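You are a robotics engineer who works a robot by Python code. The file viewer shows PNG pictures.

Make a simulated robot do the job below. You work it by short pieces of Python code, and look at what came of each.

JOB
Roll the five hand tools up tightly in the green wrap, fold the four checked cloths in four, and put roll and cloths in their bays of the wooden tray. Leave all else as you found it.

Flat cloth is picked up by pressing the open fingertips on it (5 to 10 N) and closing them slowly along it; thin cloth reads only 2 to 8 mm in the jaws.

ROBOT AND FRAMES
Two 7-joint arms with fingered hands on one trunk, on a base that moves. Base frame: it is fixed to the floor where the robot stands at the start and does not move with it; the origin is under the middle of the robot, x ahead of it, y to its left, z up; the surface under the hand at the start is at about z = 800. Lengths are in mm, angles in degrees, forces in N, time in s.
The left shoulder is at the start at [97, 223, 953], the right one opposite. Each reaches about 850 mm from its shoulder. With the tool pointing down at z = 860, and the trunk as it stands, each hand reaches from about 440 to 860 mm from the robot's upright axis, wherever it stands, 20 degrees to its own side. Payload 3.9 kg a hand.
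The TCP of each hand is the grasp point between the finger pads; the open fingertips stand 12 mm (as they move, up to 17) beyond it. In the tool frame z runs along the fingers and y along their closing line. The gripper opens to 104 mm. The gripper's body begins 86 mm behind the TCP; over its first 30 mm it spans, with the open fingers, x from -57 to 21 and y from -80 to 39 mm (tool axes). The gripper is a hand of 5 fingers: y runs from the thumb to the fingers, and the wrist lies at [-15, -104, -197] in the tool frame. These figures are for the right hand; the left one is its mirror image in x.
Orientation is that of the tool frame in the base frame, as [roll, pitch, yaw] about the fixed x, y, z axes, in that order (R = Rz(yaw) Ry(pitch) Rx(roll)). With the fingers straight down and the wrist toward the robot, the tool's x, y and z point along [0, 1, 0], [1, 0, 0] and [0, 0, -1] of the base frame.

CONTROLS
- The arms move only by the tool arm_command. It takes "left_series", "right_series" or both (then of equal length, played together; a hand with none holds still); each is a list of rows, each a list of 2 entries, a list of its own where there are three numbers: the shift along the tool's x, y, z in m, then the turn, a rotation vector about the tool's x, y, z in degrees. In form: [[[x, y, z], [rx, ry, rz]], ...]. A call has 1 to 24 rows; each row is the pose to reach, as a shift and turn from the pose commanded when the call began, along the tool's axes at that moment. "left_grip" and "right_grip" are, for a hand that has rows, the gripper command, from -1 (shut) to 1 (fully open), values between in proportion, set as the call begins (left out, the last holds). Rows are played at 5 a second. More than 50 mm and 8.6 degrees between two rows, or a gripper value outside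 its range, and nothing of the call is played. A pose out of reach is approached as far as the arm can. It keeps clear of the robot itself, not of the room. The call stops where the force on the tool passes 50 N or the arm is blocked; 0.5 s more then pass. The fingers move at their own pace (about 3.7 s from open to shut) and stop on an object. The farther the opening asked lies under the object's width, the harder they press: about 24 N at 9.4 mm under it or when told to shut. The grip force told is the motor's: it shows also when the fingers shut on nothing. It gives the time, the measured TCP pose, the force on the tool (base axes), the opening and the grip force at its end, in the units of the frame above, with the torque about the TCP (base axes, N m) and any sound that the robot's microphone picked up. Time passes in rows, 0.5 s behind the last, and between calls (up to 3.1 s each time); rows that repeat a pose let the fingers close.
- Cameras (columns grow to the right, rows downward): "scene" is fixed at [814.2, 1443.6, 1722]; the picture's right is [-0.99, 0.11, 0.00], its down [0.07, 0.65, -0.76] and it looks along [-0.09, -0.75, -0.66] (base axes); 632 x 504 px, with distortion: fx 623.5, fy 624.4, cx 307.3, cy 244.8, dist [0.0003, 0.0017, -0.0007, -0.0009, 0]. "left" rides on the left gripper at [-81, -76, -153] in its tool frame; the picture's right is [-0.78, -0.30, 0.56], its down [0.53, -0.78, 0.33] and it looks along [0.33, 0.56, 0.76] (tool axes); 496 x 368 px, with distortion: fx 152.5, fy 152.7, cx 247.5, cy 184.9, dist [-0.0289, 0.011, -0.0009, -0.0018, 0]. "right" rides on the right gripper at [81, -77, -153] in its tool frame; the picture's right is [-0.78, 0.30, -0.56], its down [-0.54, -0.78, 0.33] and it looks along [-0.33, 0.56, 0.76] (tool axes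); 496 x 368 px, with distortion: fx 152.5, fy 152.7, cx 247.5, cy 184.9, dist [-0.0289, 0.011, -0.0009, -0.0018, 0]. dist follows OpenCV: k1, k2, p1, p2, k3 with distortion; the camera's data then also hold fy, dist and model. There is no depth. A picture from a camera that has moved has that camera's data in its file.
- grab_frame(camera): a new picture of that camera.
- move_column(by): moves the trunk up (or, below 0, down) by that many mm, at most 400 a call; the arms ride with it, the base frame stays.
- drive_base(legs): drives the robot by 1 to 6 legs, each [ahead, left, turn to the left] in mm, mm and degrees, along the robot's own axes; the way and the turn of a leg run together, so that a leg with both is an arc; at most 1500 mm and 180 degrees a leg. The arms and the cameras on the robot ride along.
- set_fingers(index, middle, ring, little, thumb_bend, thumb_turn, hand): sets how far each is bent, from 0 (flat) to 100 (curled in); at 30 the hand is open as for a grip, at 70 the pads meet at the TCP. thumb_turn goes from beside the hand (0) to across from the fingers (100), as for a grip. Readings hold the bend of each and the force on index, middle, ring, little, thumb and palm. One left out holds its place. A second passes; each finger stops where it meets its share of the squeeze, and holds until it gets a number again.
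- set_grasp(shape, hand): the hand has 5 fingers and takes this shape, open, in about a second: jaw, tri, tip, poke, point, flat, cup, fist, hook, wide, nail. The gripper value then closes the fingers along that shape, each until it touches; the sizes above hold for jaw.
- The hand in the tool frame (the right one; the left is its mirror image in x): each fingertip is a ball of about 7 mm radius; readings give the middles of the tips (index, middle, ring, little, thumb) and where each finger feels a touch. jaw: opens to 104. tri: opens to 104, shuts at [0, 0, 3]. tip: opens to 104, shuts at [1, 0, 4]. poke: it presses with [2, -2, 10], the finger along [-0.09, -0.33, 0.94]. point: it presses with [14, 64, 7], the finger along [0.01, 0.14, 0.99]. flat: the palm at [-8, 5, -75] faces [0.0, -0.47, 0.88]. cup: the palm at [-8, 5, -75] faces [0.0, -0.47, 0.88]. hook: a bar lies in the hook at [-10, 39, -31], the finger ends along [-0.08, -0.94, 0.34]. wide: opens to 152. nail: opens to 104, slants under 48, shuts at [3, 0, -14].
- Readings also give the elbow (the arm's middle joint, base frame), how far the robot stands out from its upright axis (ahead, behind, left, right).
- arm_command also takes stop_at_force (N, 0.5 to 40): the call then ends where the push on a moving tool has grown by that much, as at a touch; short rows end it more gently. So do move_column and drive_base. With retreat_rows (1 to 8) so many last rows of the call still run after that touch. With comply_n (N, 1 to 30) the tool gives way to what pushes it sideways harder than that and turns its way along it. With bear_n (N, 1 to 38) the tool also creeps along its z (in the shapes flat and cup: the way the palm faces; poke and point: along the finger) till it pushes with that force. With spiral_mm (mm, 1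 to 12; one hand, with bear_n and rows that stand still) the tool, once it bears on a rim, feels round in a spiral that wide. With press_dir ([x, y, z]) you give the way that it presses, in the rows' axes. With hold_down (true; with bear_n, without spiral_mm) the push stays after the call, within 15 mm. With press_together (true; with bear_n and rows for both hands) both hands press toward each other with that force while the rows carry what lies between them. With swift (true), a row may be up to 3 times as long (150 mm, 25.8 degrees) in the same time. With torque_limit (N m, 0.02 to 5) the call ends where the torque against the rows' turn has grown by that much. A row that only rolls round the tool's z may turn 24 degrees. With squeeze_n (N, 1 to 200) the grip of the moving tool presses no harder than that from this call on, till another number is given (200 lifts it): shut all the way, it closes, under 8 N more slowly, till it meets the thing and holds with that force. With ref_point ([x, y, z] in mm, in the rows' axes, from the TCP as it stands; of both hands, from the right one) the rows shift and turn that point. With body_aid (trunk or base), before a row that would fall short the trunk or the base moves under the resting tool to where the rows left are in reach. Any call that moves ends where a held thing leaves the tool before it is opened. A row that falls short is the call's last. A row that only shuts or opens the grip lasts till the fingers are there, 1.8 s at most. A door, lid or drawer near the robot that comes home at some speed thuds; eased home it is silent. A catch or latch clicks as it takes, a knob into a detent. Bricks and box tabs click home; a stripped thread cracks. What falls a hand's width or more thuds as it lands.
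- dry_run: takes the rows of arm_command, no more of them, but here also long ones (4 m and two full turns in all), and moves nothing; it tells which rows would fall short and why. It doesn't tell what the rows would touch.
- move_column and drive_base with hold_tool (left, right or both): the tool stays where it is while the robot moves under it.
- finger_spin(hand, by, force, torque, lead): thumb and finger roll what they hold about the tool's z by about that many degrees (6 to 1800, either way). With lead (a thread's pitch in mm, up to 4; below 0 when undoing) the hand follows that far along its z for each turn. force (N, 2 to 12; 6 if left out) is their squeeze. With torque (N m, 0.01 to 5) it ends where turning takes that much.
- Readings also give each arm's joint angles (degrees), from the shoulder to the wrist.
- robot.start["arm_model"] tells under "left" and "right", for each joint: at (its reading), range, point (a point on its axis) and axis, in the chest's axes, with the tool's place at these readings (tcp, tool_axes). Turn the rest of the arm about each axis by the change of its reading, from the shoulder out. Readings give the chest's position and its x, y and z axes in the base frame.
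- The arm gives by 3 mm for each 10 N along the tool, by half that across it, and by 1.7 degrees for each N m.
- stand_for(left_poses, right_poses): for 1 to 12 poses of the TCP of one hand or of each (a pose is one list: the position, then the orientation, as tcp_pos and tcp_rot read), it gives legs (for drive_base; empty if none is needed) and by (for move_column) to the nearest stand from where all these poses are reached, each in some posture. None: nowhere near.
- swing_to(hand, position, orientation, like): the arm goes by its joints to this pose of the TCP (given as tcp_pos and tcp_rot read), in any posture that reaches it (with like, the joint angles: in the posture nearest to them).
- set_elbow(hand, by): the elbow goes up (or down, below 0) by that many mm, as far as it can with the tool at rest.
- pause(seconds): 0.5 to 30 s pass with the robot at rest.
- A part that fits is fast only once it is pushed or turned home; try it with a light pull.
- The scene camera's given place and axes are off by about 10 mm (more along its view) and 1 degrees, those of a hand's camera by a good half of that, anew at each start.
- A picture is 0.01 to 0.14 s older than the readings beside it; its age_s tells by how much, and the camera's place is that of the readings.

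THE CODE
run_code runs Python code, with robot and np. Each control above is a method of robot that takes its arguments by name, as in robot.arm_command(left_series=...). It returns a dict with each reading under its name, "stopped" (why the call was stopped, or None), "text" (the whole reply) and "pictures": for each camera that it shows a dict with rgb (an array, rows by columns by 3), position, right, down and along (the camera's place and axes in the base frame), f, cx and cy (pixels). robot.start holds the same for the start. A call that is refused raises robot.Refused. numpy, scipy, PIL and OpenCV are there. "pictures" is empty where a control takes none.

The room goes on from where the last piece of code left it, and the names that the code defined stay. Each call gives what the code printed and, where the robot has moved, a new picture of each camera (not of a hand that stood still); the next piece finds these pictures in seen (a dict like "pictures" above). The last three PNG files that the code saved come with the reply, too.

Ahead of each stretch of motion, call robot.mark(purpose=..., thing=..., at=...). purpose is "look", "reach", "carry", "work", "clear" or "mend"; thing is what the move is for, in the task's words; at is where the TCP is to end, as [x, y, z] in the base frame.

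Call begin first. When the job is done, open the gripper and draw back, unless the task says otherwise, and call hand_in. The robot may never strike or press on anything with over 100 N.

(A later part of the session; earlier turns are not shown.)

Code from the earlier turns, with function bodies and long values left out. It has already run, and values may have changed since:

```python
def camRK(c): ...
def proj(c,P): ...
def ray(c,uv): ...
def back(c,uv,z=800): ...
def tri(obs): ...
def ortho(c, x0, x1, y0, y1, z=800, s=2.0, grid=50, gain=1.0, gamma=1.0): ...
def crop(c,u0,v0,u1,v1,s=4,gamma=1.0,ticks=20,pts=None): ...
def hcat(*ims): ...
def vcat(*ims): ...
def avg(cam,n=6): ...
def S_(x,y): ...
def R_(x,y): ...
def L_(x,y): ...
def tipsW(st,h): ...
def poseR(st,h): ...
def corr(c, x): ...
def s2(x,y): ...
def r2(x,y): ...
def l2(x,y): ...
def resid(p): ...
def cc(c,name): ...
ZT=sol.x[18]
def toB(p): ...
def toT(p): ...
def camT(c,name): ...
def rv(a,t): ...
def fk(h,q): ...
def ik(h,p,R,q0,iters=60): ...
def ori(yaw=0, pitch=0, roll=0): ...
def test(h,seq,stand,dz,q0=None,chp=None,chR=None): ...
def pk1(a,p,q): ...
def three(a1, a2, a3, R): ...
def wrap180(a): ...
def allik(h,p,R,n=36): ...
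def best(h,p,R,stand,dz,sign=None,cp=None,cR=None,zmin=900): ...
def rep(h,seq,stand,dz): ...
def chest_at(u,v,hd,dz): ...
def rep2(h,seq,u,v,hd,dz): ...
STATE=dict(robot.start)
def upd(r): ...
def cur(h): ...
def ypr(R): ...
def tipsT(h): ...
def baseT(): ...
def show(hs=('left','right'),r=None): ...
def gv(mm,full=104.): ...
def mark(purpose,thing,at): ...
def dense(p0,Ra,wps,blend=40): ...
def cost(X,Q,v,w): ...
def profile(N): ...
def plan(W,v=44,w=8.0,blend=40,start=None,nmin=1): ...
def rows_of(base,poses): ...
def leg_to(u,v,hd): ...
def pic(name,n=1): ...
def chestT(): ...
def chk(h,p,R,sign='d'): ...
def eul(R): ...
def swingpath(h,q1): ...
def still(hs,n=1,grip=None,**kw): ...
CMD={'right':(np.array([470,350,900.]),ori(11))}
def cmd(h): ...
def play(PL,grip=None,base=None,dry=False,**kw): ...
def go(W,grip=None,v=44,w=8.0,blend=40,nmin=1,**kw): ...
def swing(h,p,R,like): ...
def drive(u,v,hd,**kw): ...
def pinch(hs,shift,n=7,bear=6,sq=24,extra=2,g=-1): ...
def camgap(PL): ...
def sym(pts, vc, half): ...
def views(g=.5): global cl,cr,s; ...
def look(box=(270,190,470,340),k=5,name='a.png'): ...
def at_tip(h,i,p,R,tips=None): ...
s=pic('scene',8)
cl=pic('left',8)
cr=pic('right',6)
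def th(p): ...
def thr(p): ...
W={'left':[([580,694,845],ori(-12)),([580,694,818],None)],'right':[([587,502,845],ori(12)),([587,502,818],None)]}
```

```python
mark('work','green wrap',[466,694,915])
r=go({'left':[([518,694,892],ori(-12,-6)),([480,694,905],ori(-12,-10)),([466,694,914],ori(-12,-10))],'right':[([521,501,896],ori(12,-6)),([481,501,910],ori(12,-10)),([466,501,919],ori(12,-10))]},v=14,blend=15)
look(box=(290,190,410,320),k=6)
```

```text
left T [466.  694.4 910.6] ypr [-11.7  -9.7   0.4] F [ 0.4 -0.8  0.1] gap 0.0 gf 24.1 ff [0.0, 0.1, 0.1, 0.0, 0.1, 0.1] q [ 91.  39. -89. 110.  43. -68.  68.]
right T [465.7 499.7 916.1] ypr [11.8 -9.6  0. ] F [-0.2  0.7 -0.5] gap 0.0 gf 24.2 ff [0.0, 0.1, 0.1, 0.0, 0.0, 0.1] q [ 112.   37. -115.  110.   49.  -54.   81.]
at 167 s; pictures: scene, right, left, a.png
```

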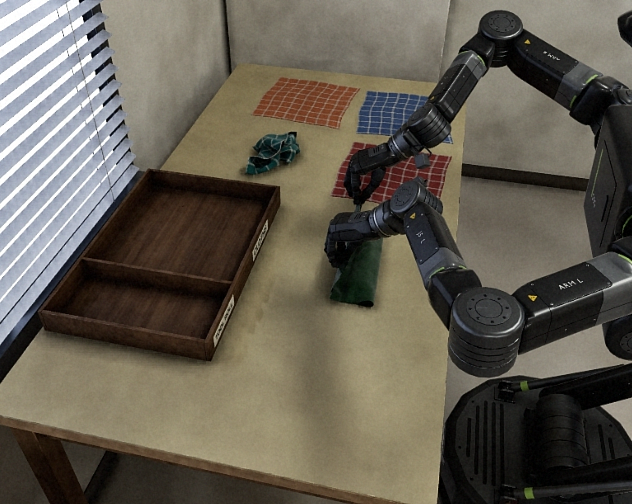

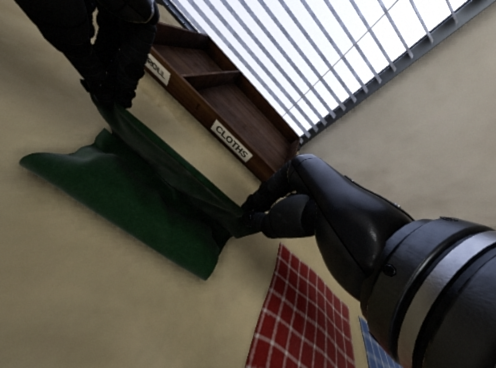

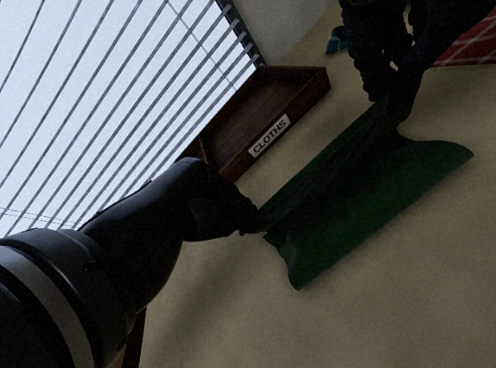

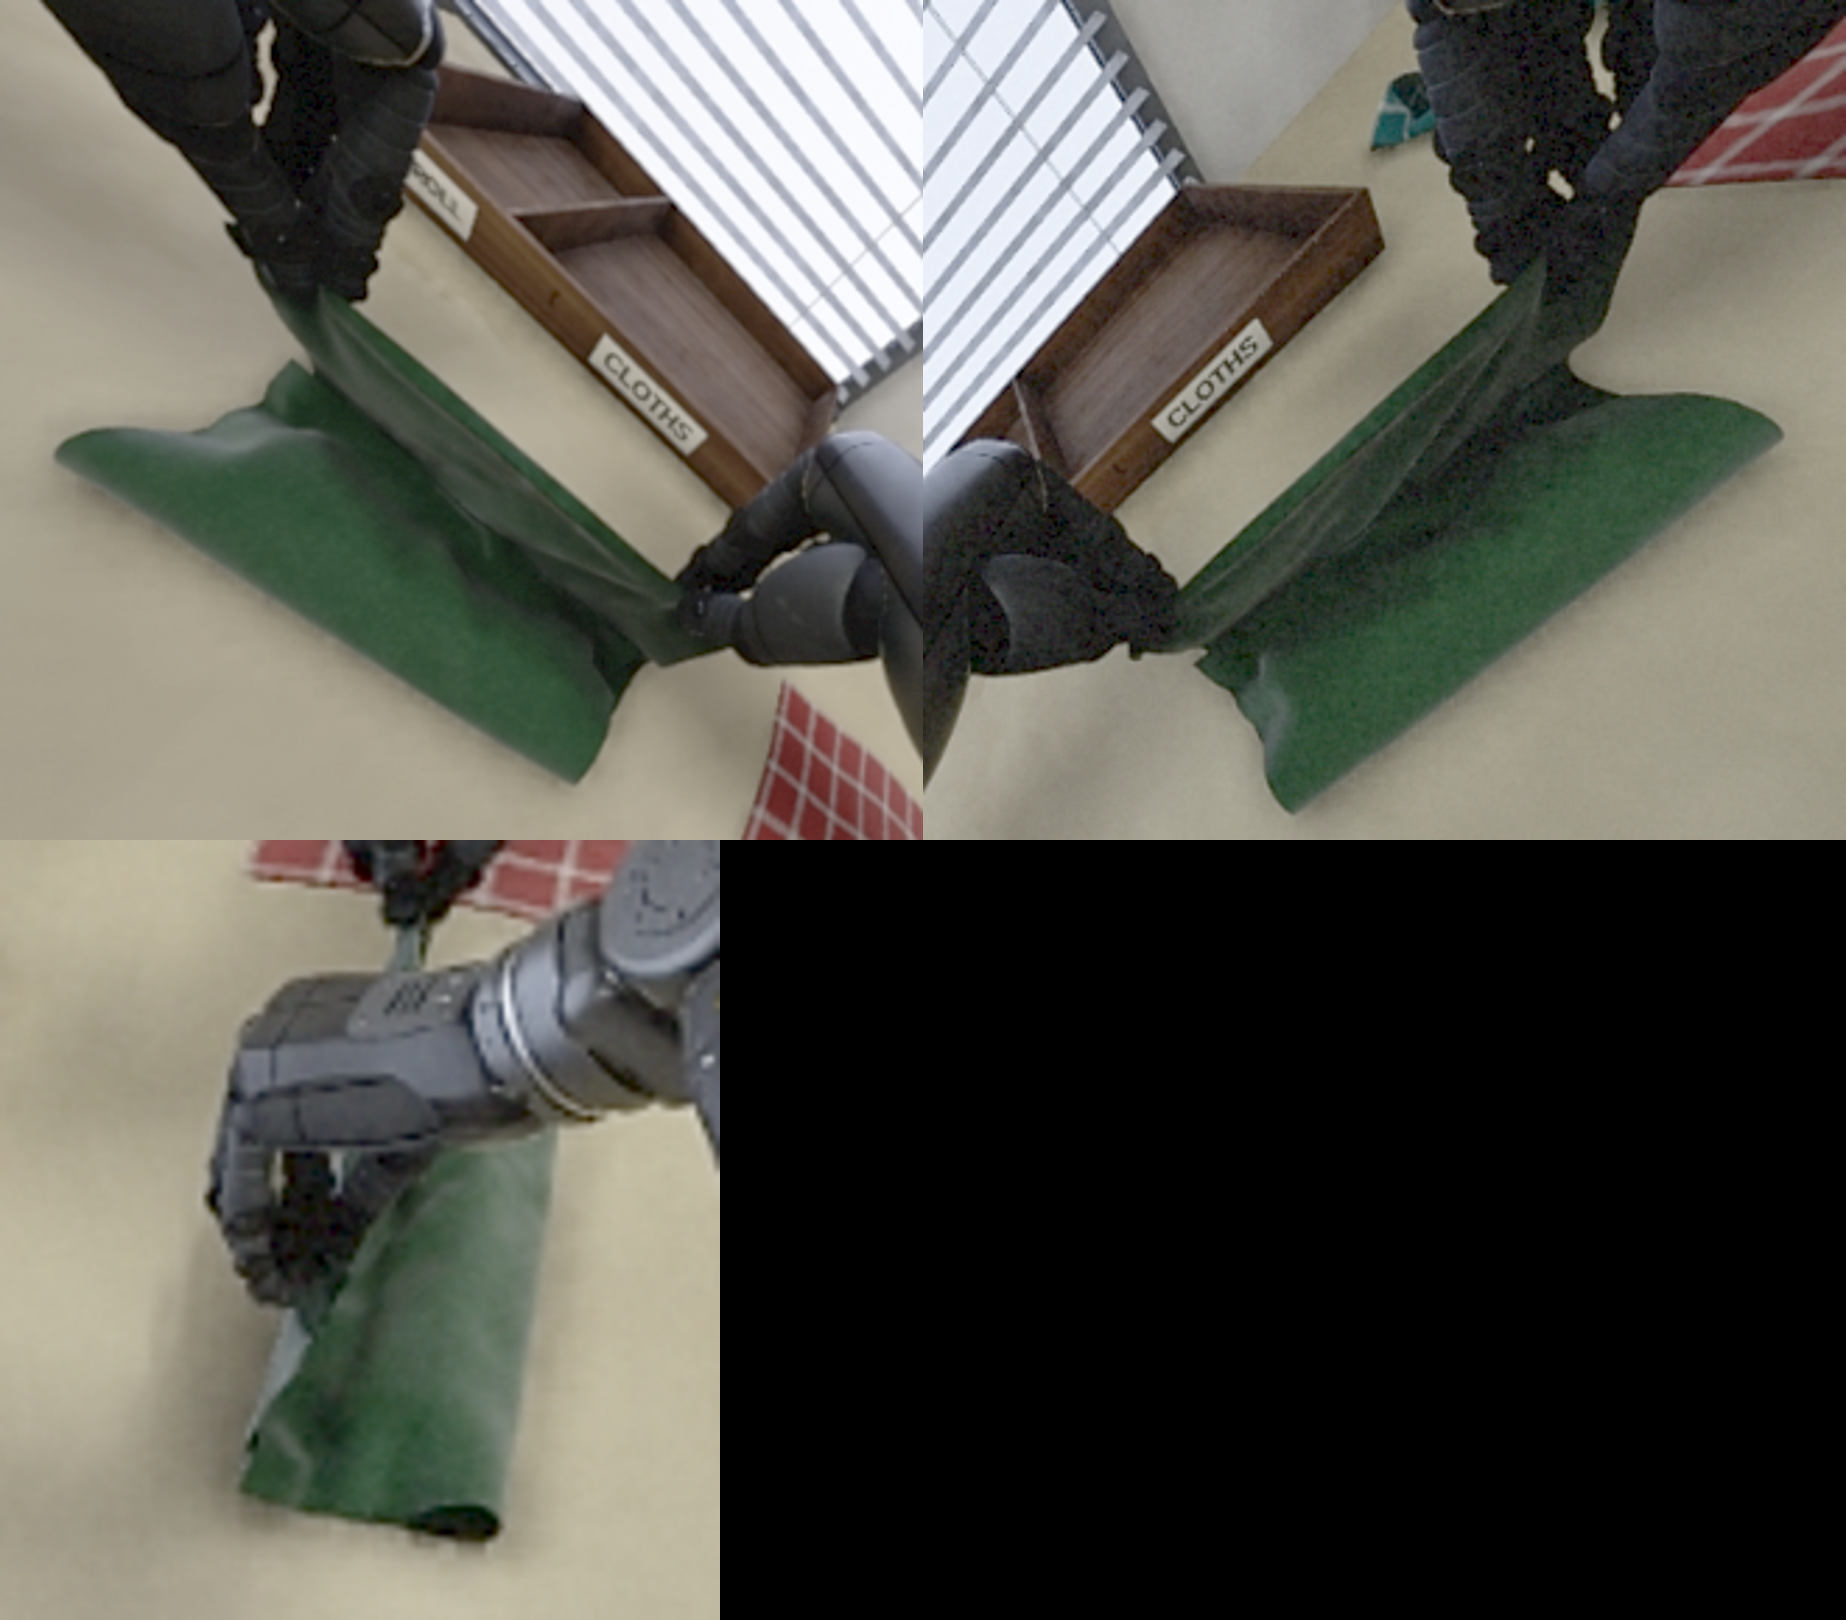

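```python
r=go({'left':[([455,694,928],ori(-12,-11)),([436,694,931],ori(-12,-13))],'right':[([455,501,932],ori(12,-11)),([436,501,935],ori(12,-13))]},v=7,blend=10,hold=2)
print({k:v for k,v in r.items() if 'mean' in k})
look(box=(290,190,410,320),k=6)
hcat(*[ortho(c,360,520,450,750,z=ZT+10,s=2.05,gamma=.45,grid=20) for c in (s,cl,cr)]).save('o1.png')
```

```text
left T [436.4 694.7 927.7] ypr [-11.6 -12.3   0.4] F [ 0.2 -0.7  0.1] gap 0.0 gf 24.0 ff [0.0, 0.1, 0.1, 0.0, 0.0, 0.1] q [ 92.  42. -89. 118.  41. -72.  73.]
right T [436.3 500.3 931.4] ypr [ 11.8 -12.4   0. ] F [-0.2  0.5 -1. ] gap 0.0 gf 24.1 ff [0.0, 0.0, 0.0, 0.0, 0.1, 0.0] q [ 114.   39. -115.  119.   44.  -58.   87.]
{'left_mean force': [0.0, -0.56, 0.19], 'right_mean force': [-0.18, 0.45, -0.95]}
at 169 s; pictures: scene, right, left, a.png, o1.png
```

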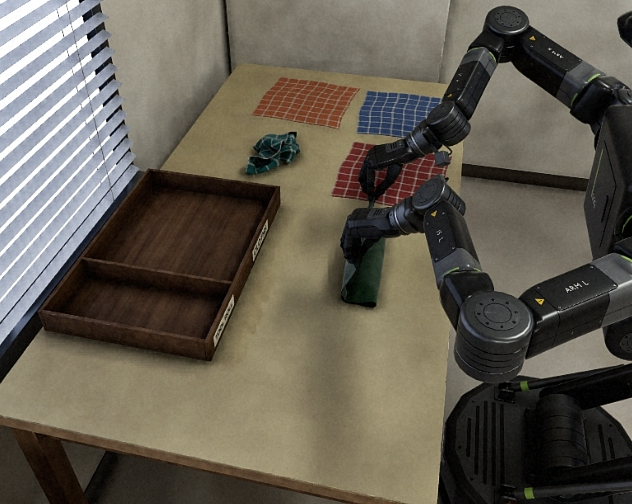

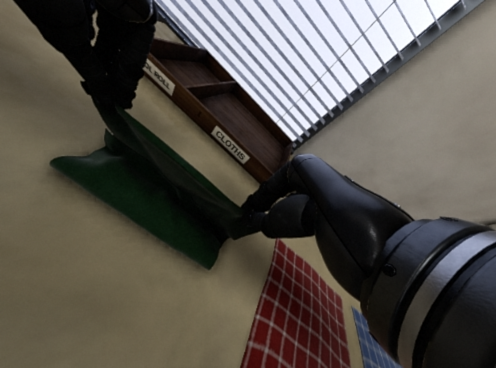

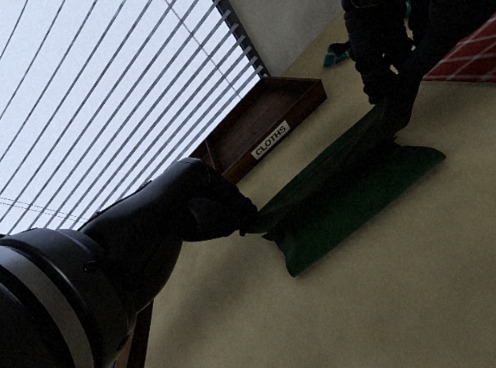

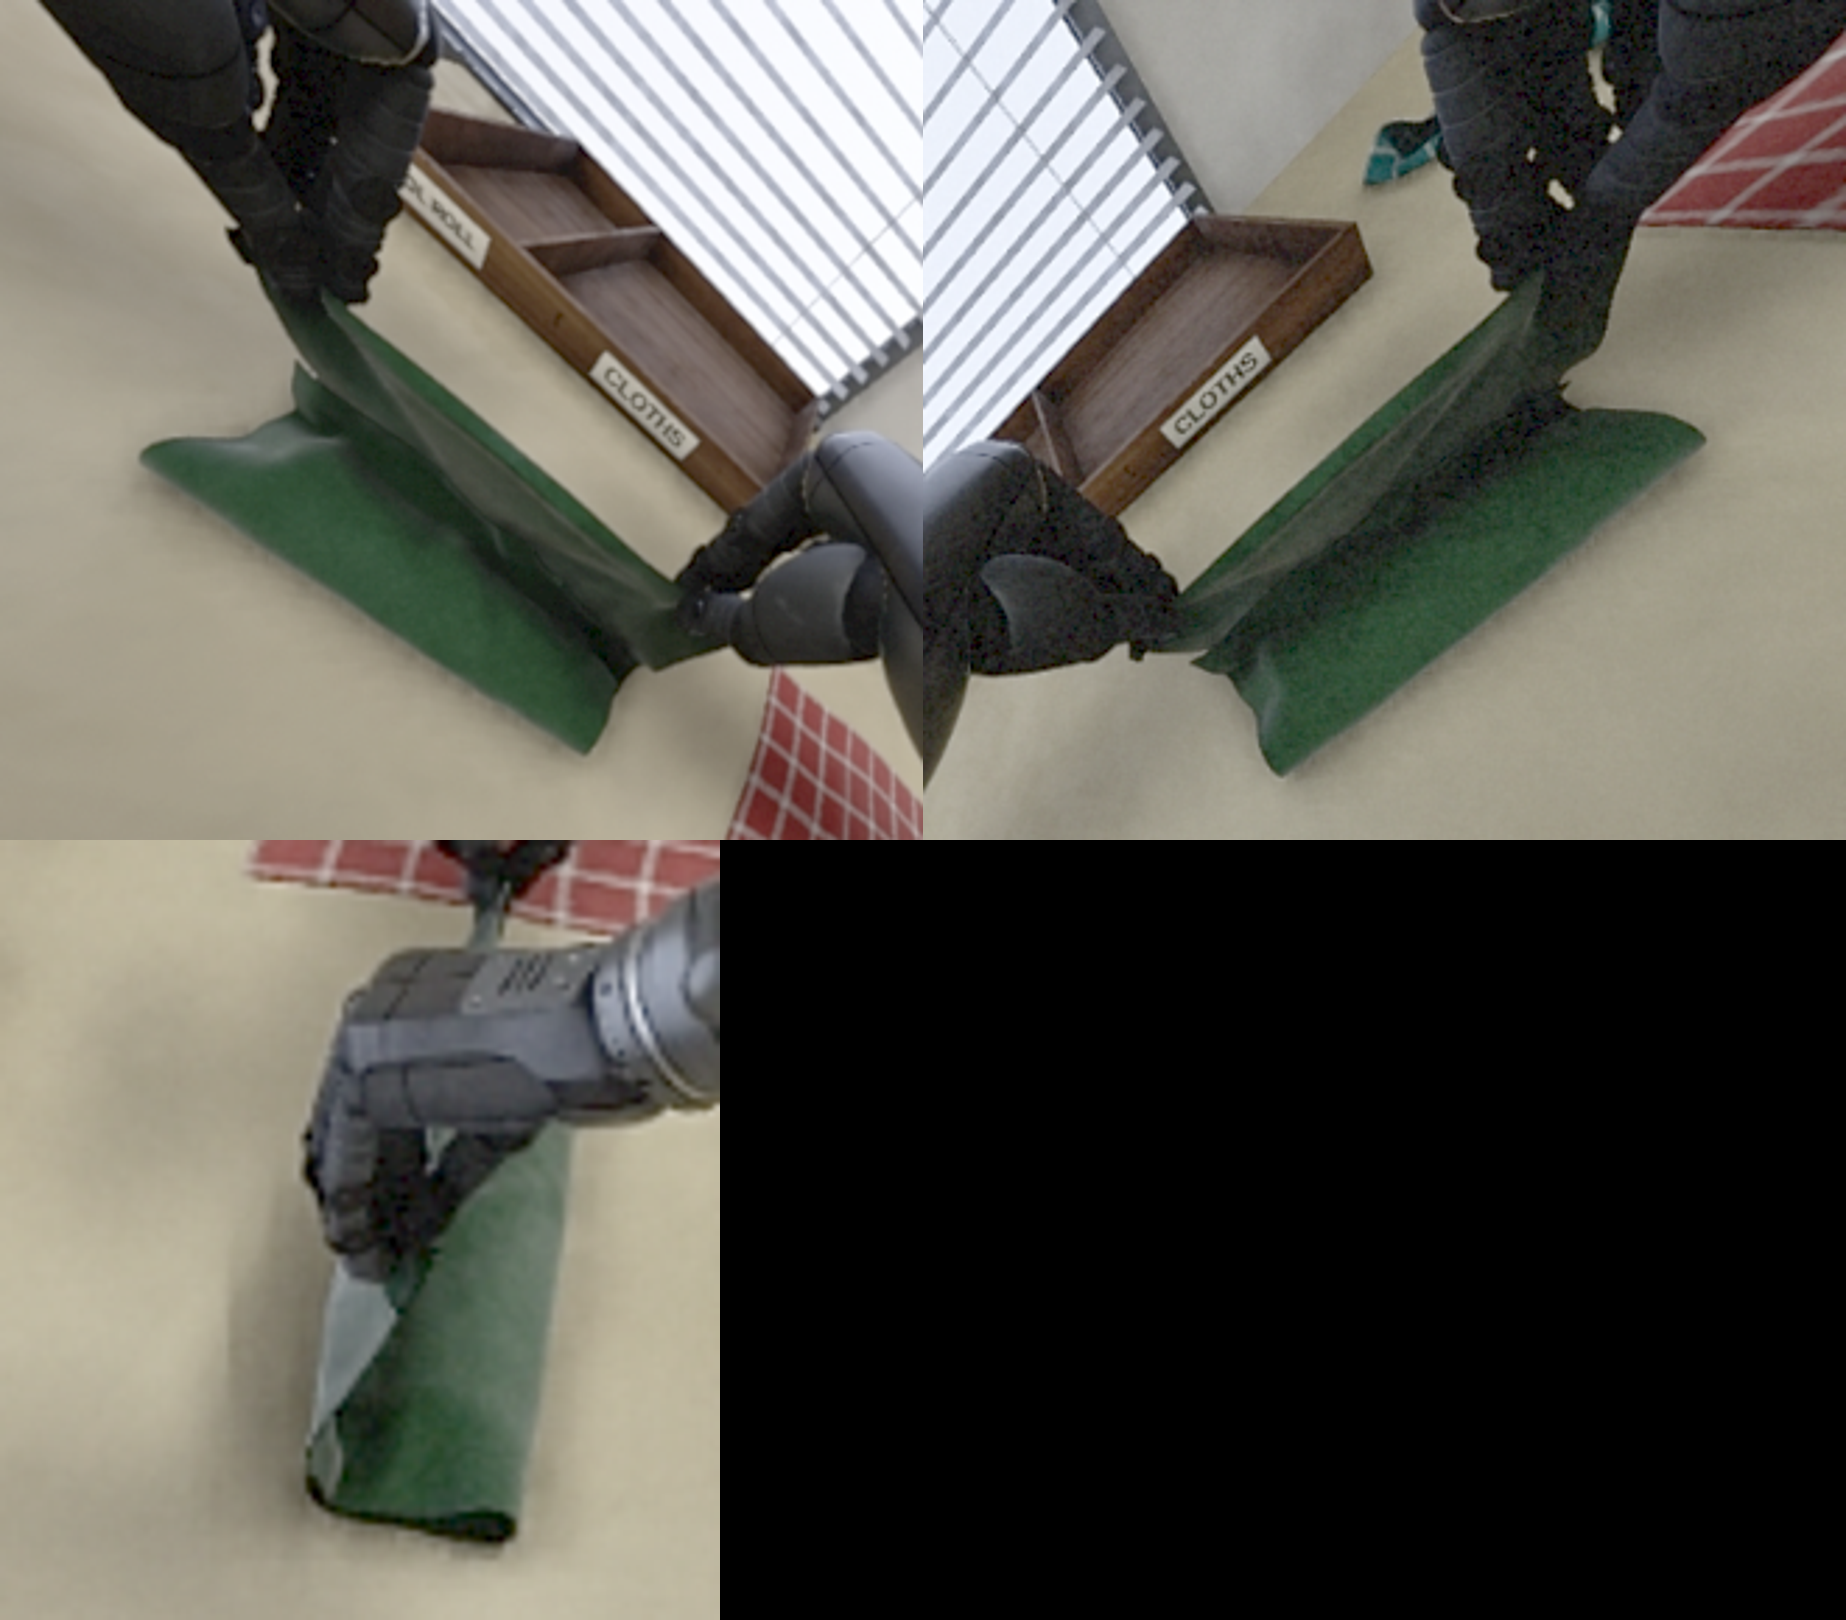

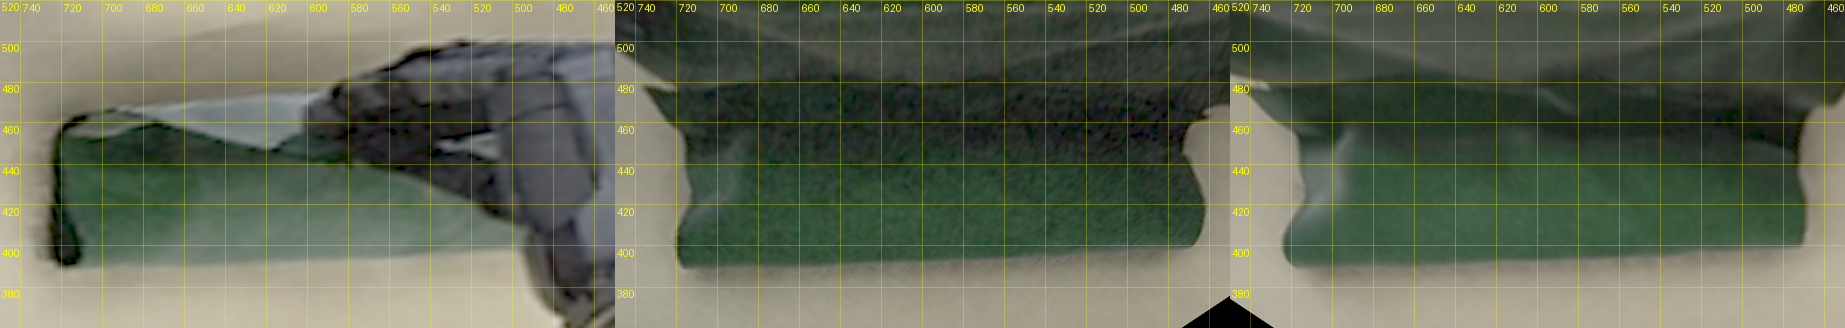

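```python
r=go({'left':[([434,694,951],ori(-12,-13))],'right':[([434,501,954],ori(12,-13))]},v=6,blend=10,hold=2)
print({k:v for k,v in r.items() if 'mean' in k})
look(box=(290,190,410,320),k=6)
hcat(*[ortho(c,360,520,450,750,z=ZT+15,s=2.05,gamma=.45,grid=20) for c in (s,cl,cr)]).save('o1.png')
```

```text
left T [434.6 694.2 948.3] ypr [-11.6 -12.5  -0. ] F [ 0.1 -0.5 -0.1] gap 0.0 gf 23.6 ff [0.0, 0.0, 0.1, 0.0, 0.0, 0.0] q [ 94.  42. -87. 119.  44. -73.  72.]
right T [434.6 499.6 951.1] ypr [ 11.8 -12.4  -0.1] F [-0.2  0.4 -1. ] gap 0.0 gf 23.6 ff [0.0, 0.1, 0.0, 0.0, 0.0, 0.0] q [ 117.   40. -114.  119.   48.  -59.   85.]
{'left_mean force': [-0.09, -0.58, 0.03], 'right_mean force': [0.05, 0.39, -0.97]}
at 171 s; pictures: scene, right, left, a.png, o1.png
```

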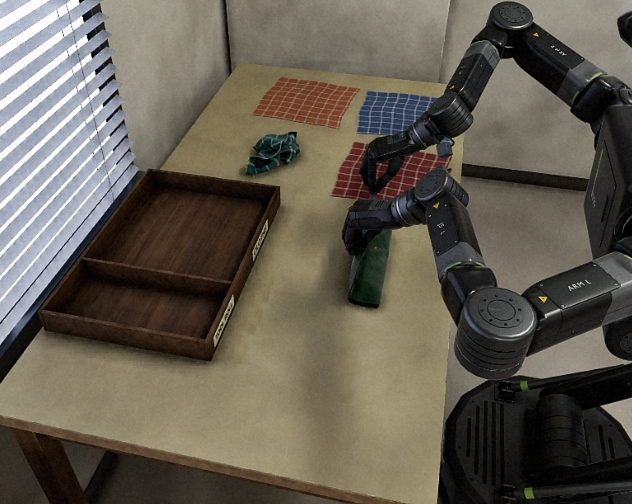

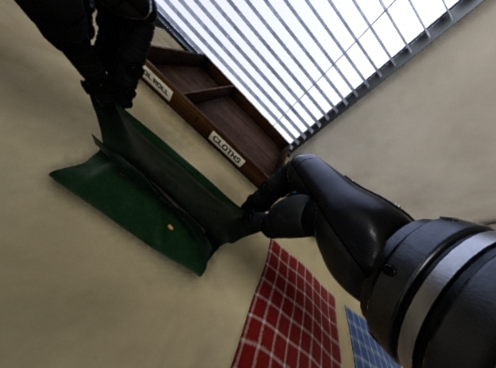

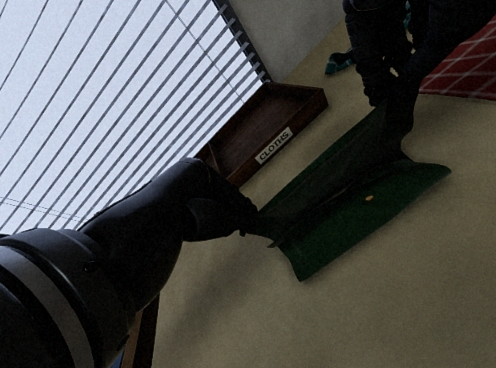

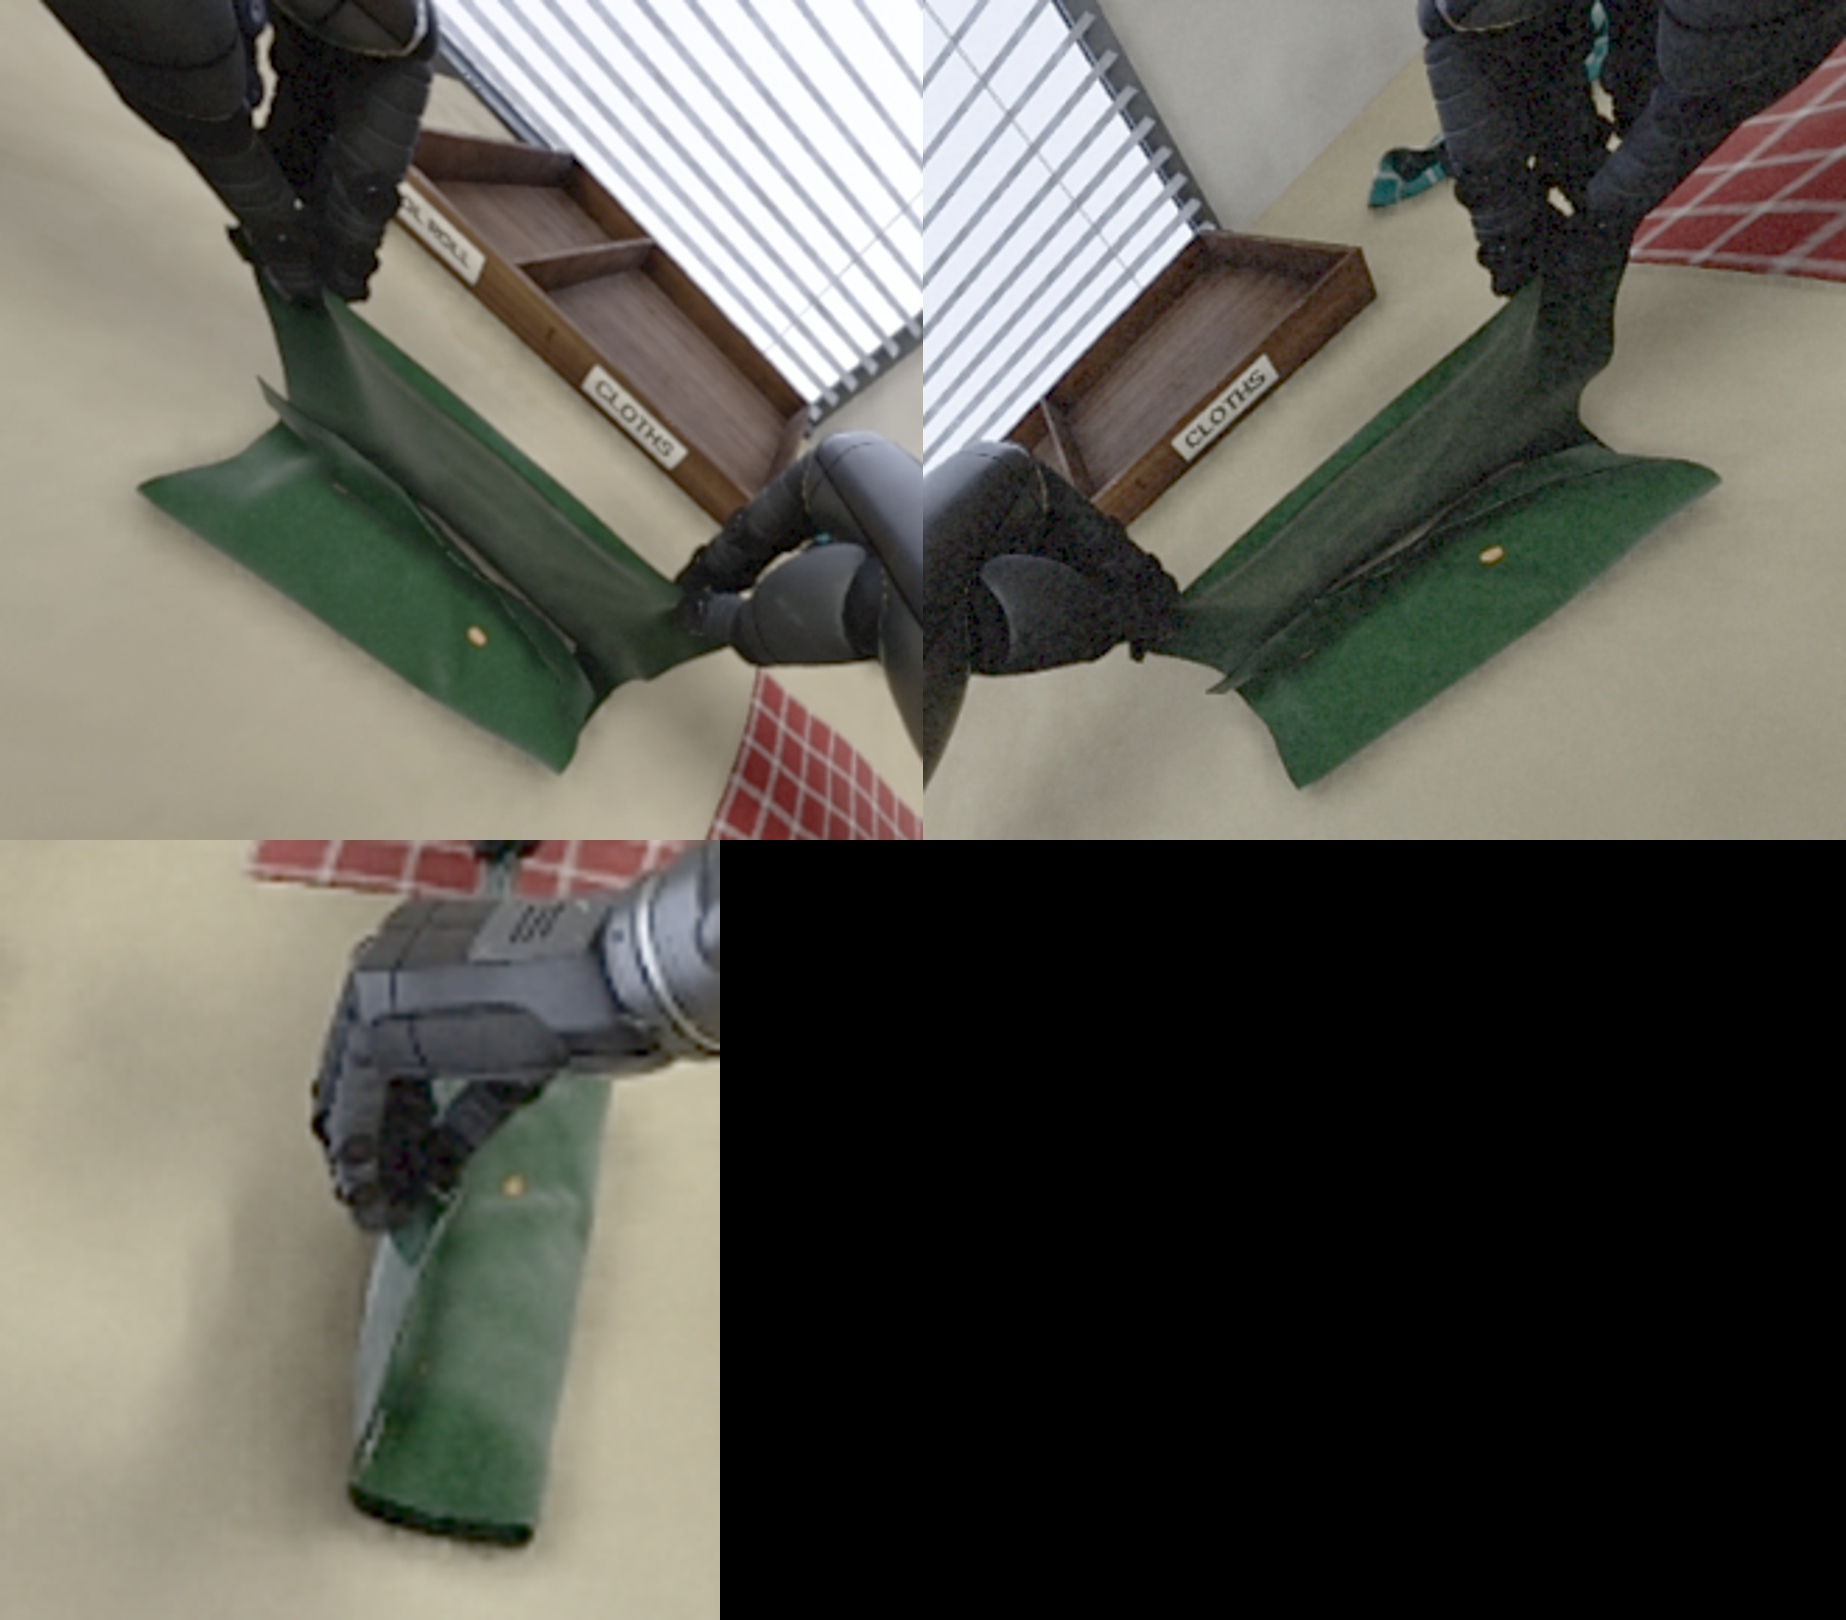

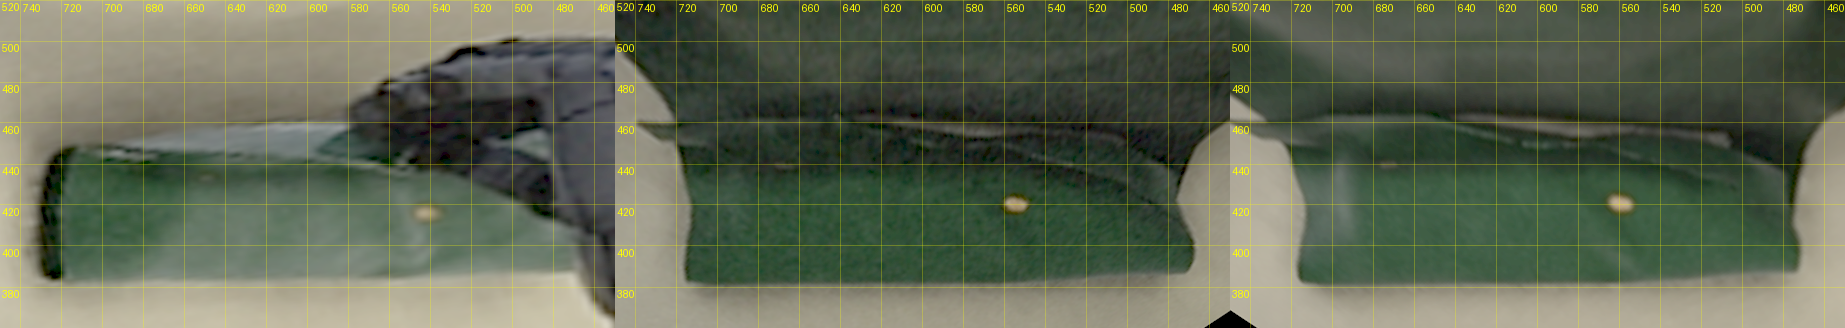

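```python
cr=pic('right',12); cl=pic('left',12); s=pic('scene',12)
vcat(crop(cr,45,110,255,285,s=7,gamma=.38,ticks=0)).save('a.png')
vcat(crop(cl,245,130,460,290,s=7,gamma=.33,ticks=0)).save('b.png')
crop(s,335,215,400,315,s=11,gamma=.4,ticks=0).save('c.png')
print(cl['position'],cr['position'])
```

```text
[ 317.3  635.3 1079.4] [ 314.2  557.1 1083. ]
at 171 s; pictures: a.png, b.png, c.png
```

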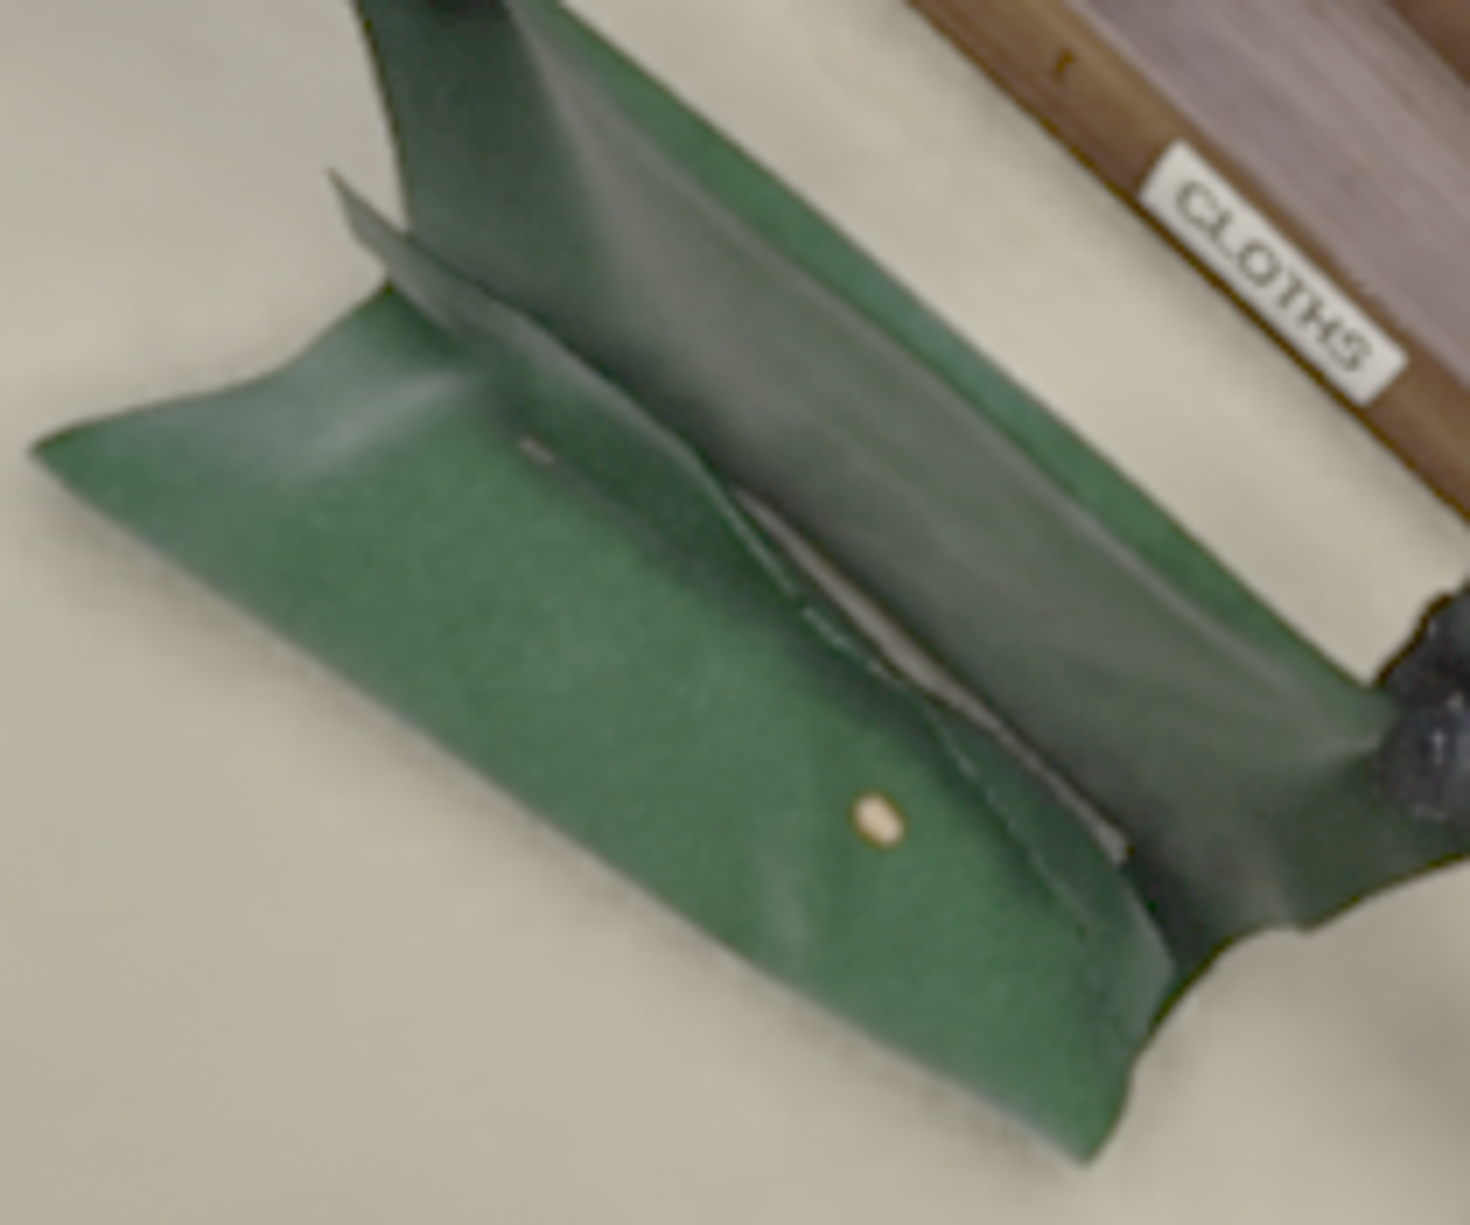

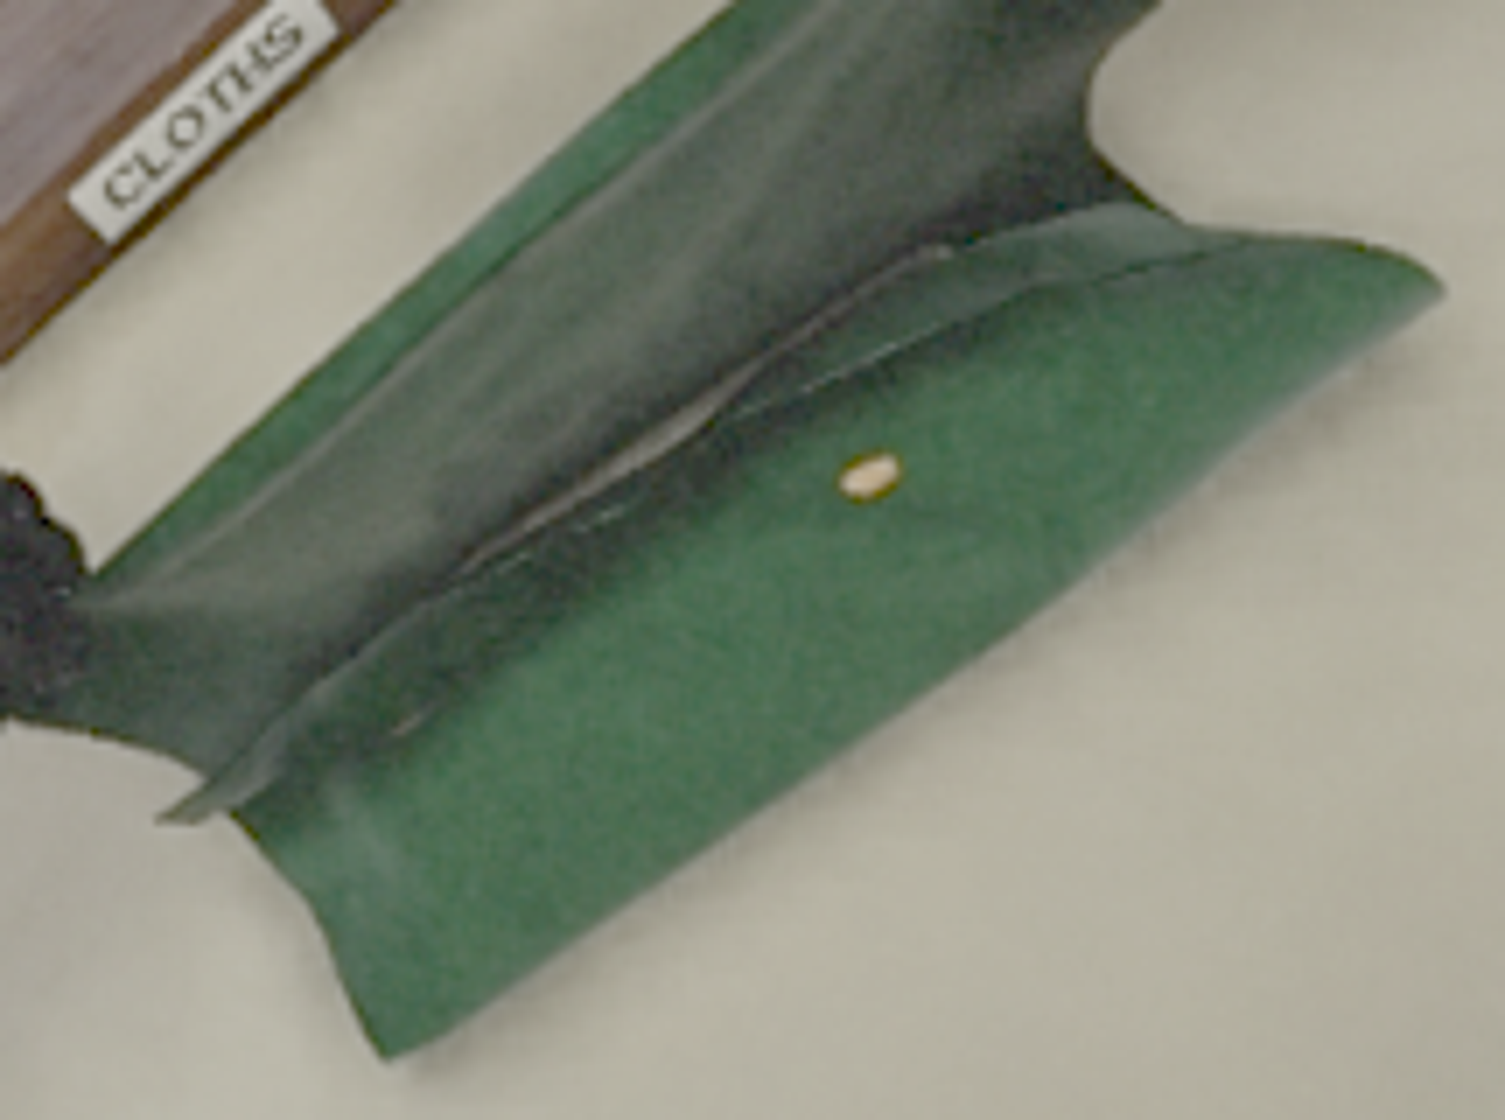

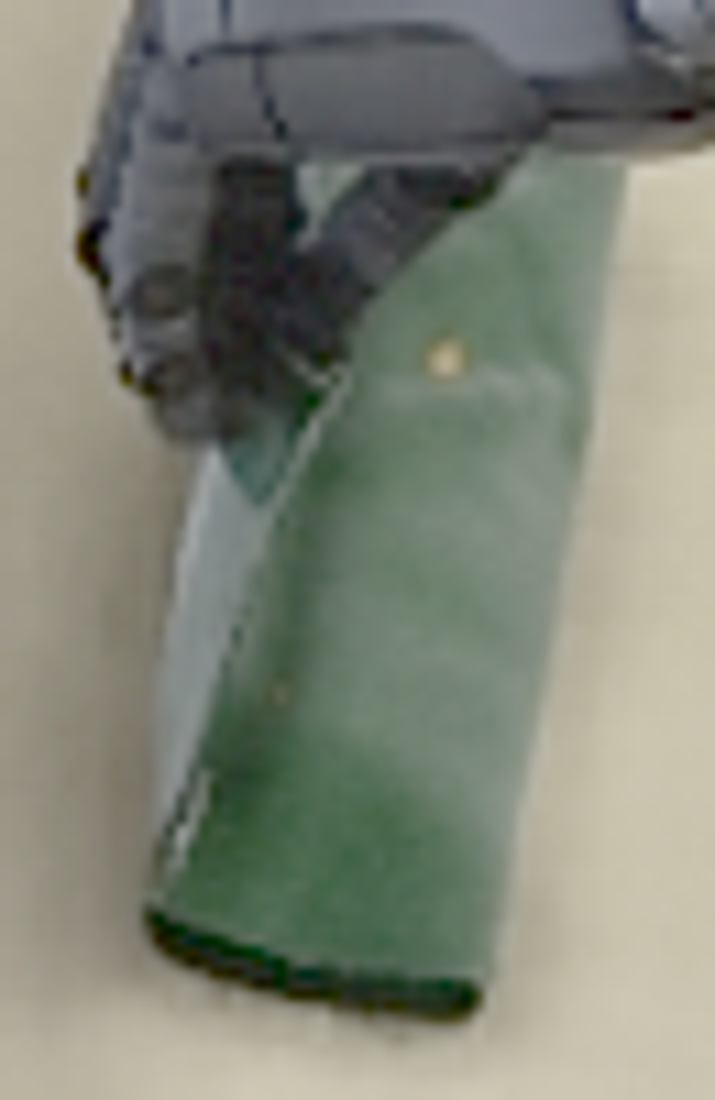

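```python
mark('mend','green wrap',[590,694,818])
def two(pts,vl=694,vr=501,dr=(0,3),yaw=12):
    return {'left':[([u,vl,z],ori(-yaw,p)) for u,z,p in pts],'right':[([u+dr[0],vr,z+dr[1]],ori(yaw,p)) for u,z,p in pts]}
r=go(two([(402,943,-14)]),v=8)
r=go(two([(450,940,-12),(520,912,-6),(568,865,0),(586,822,0)],dr=(3,0)),v=20,blend=30)
views()
hcat(*[ortho(c,360,640,450,750,z=ZT+20,s=2.05,gamma=.45,grid=20) for c in (s,cl,cr)]).save('o1.png')
hcat(crop(cl,230,100,496,368,s=3.6,gamma=.45,ticks=0),crop(cr,0,100,270,368,s=3.6,gamma=.45,ticks=0)).save('a.png')
```

```text
left T [402.3 693.7 939.8] ypr [-11.6 -13.3   0.3] F [ 0.2 -0.3  0.2] gap 0.0 gf 24.0 ff [0.1, 0.0, 0.0, 0.1, 0.0, 0.0] q [ 93.  44. -89. 126.  40. -76.  77.]
right T [401.9 500.1 942.7] ypr [ 11.8 -13.8  -0. ] F [-0.2  0.2 -1. ] gap 0.0 gf 23.7 ff [0.0, 0.1, 0.0, 0.1, 0.1, 0.0] q [ 116.   42. -114.  127.   42.  -63.   91.]
left T [585.9 694.9 817.6] ypr [-11.5   0.3   0. ] F [-0.3 -2.   0.4] gap 0.0 gf 23.7 ff [0.0, 0.0, 0.0, 0.0, 0.0, 0.0] q [ 86.  22. -92.  65.  60. -52.  43.]
right T [588.7 499.4 817.7] ypr [11.9  0.5  0.1] F [-0.2  1.8  0.3] gap 0.0 gf 23.9 ff [0.0, 0.1, 0.1, 0.0, 0.0, 0.1] q [  98.   19. -116.   64.   76.  -40.   47.]
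at 176 s; pictures: scene, right, left, o1.png, a.png
```

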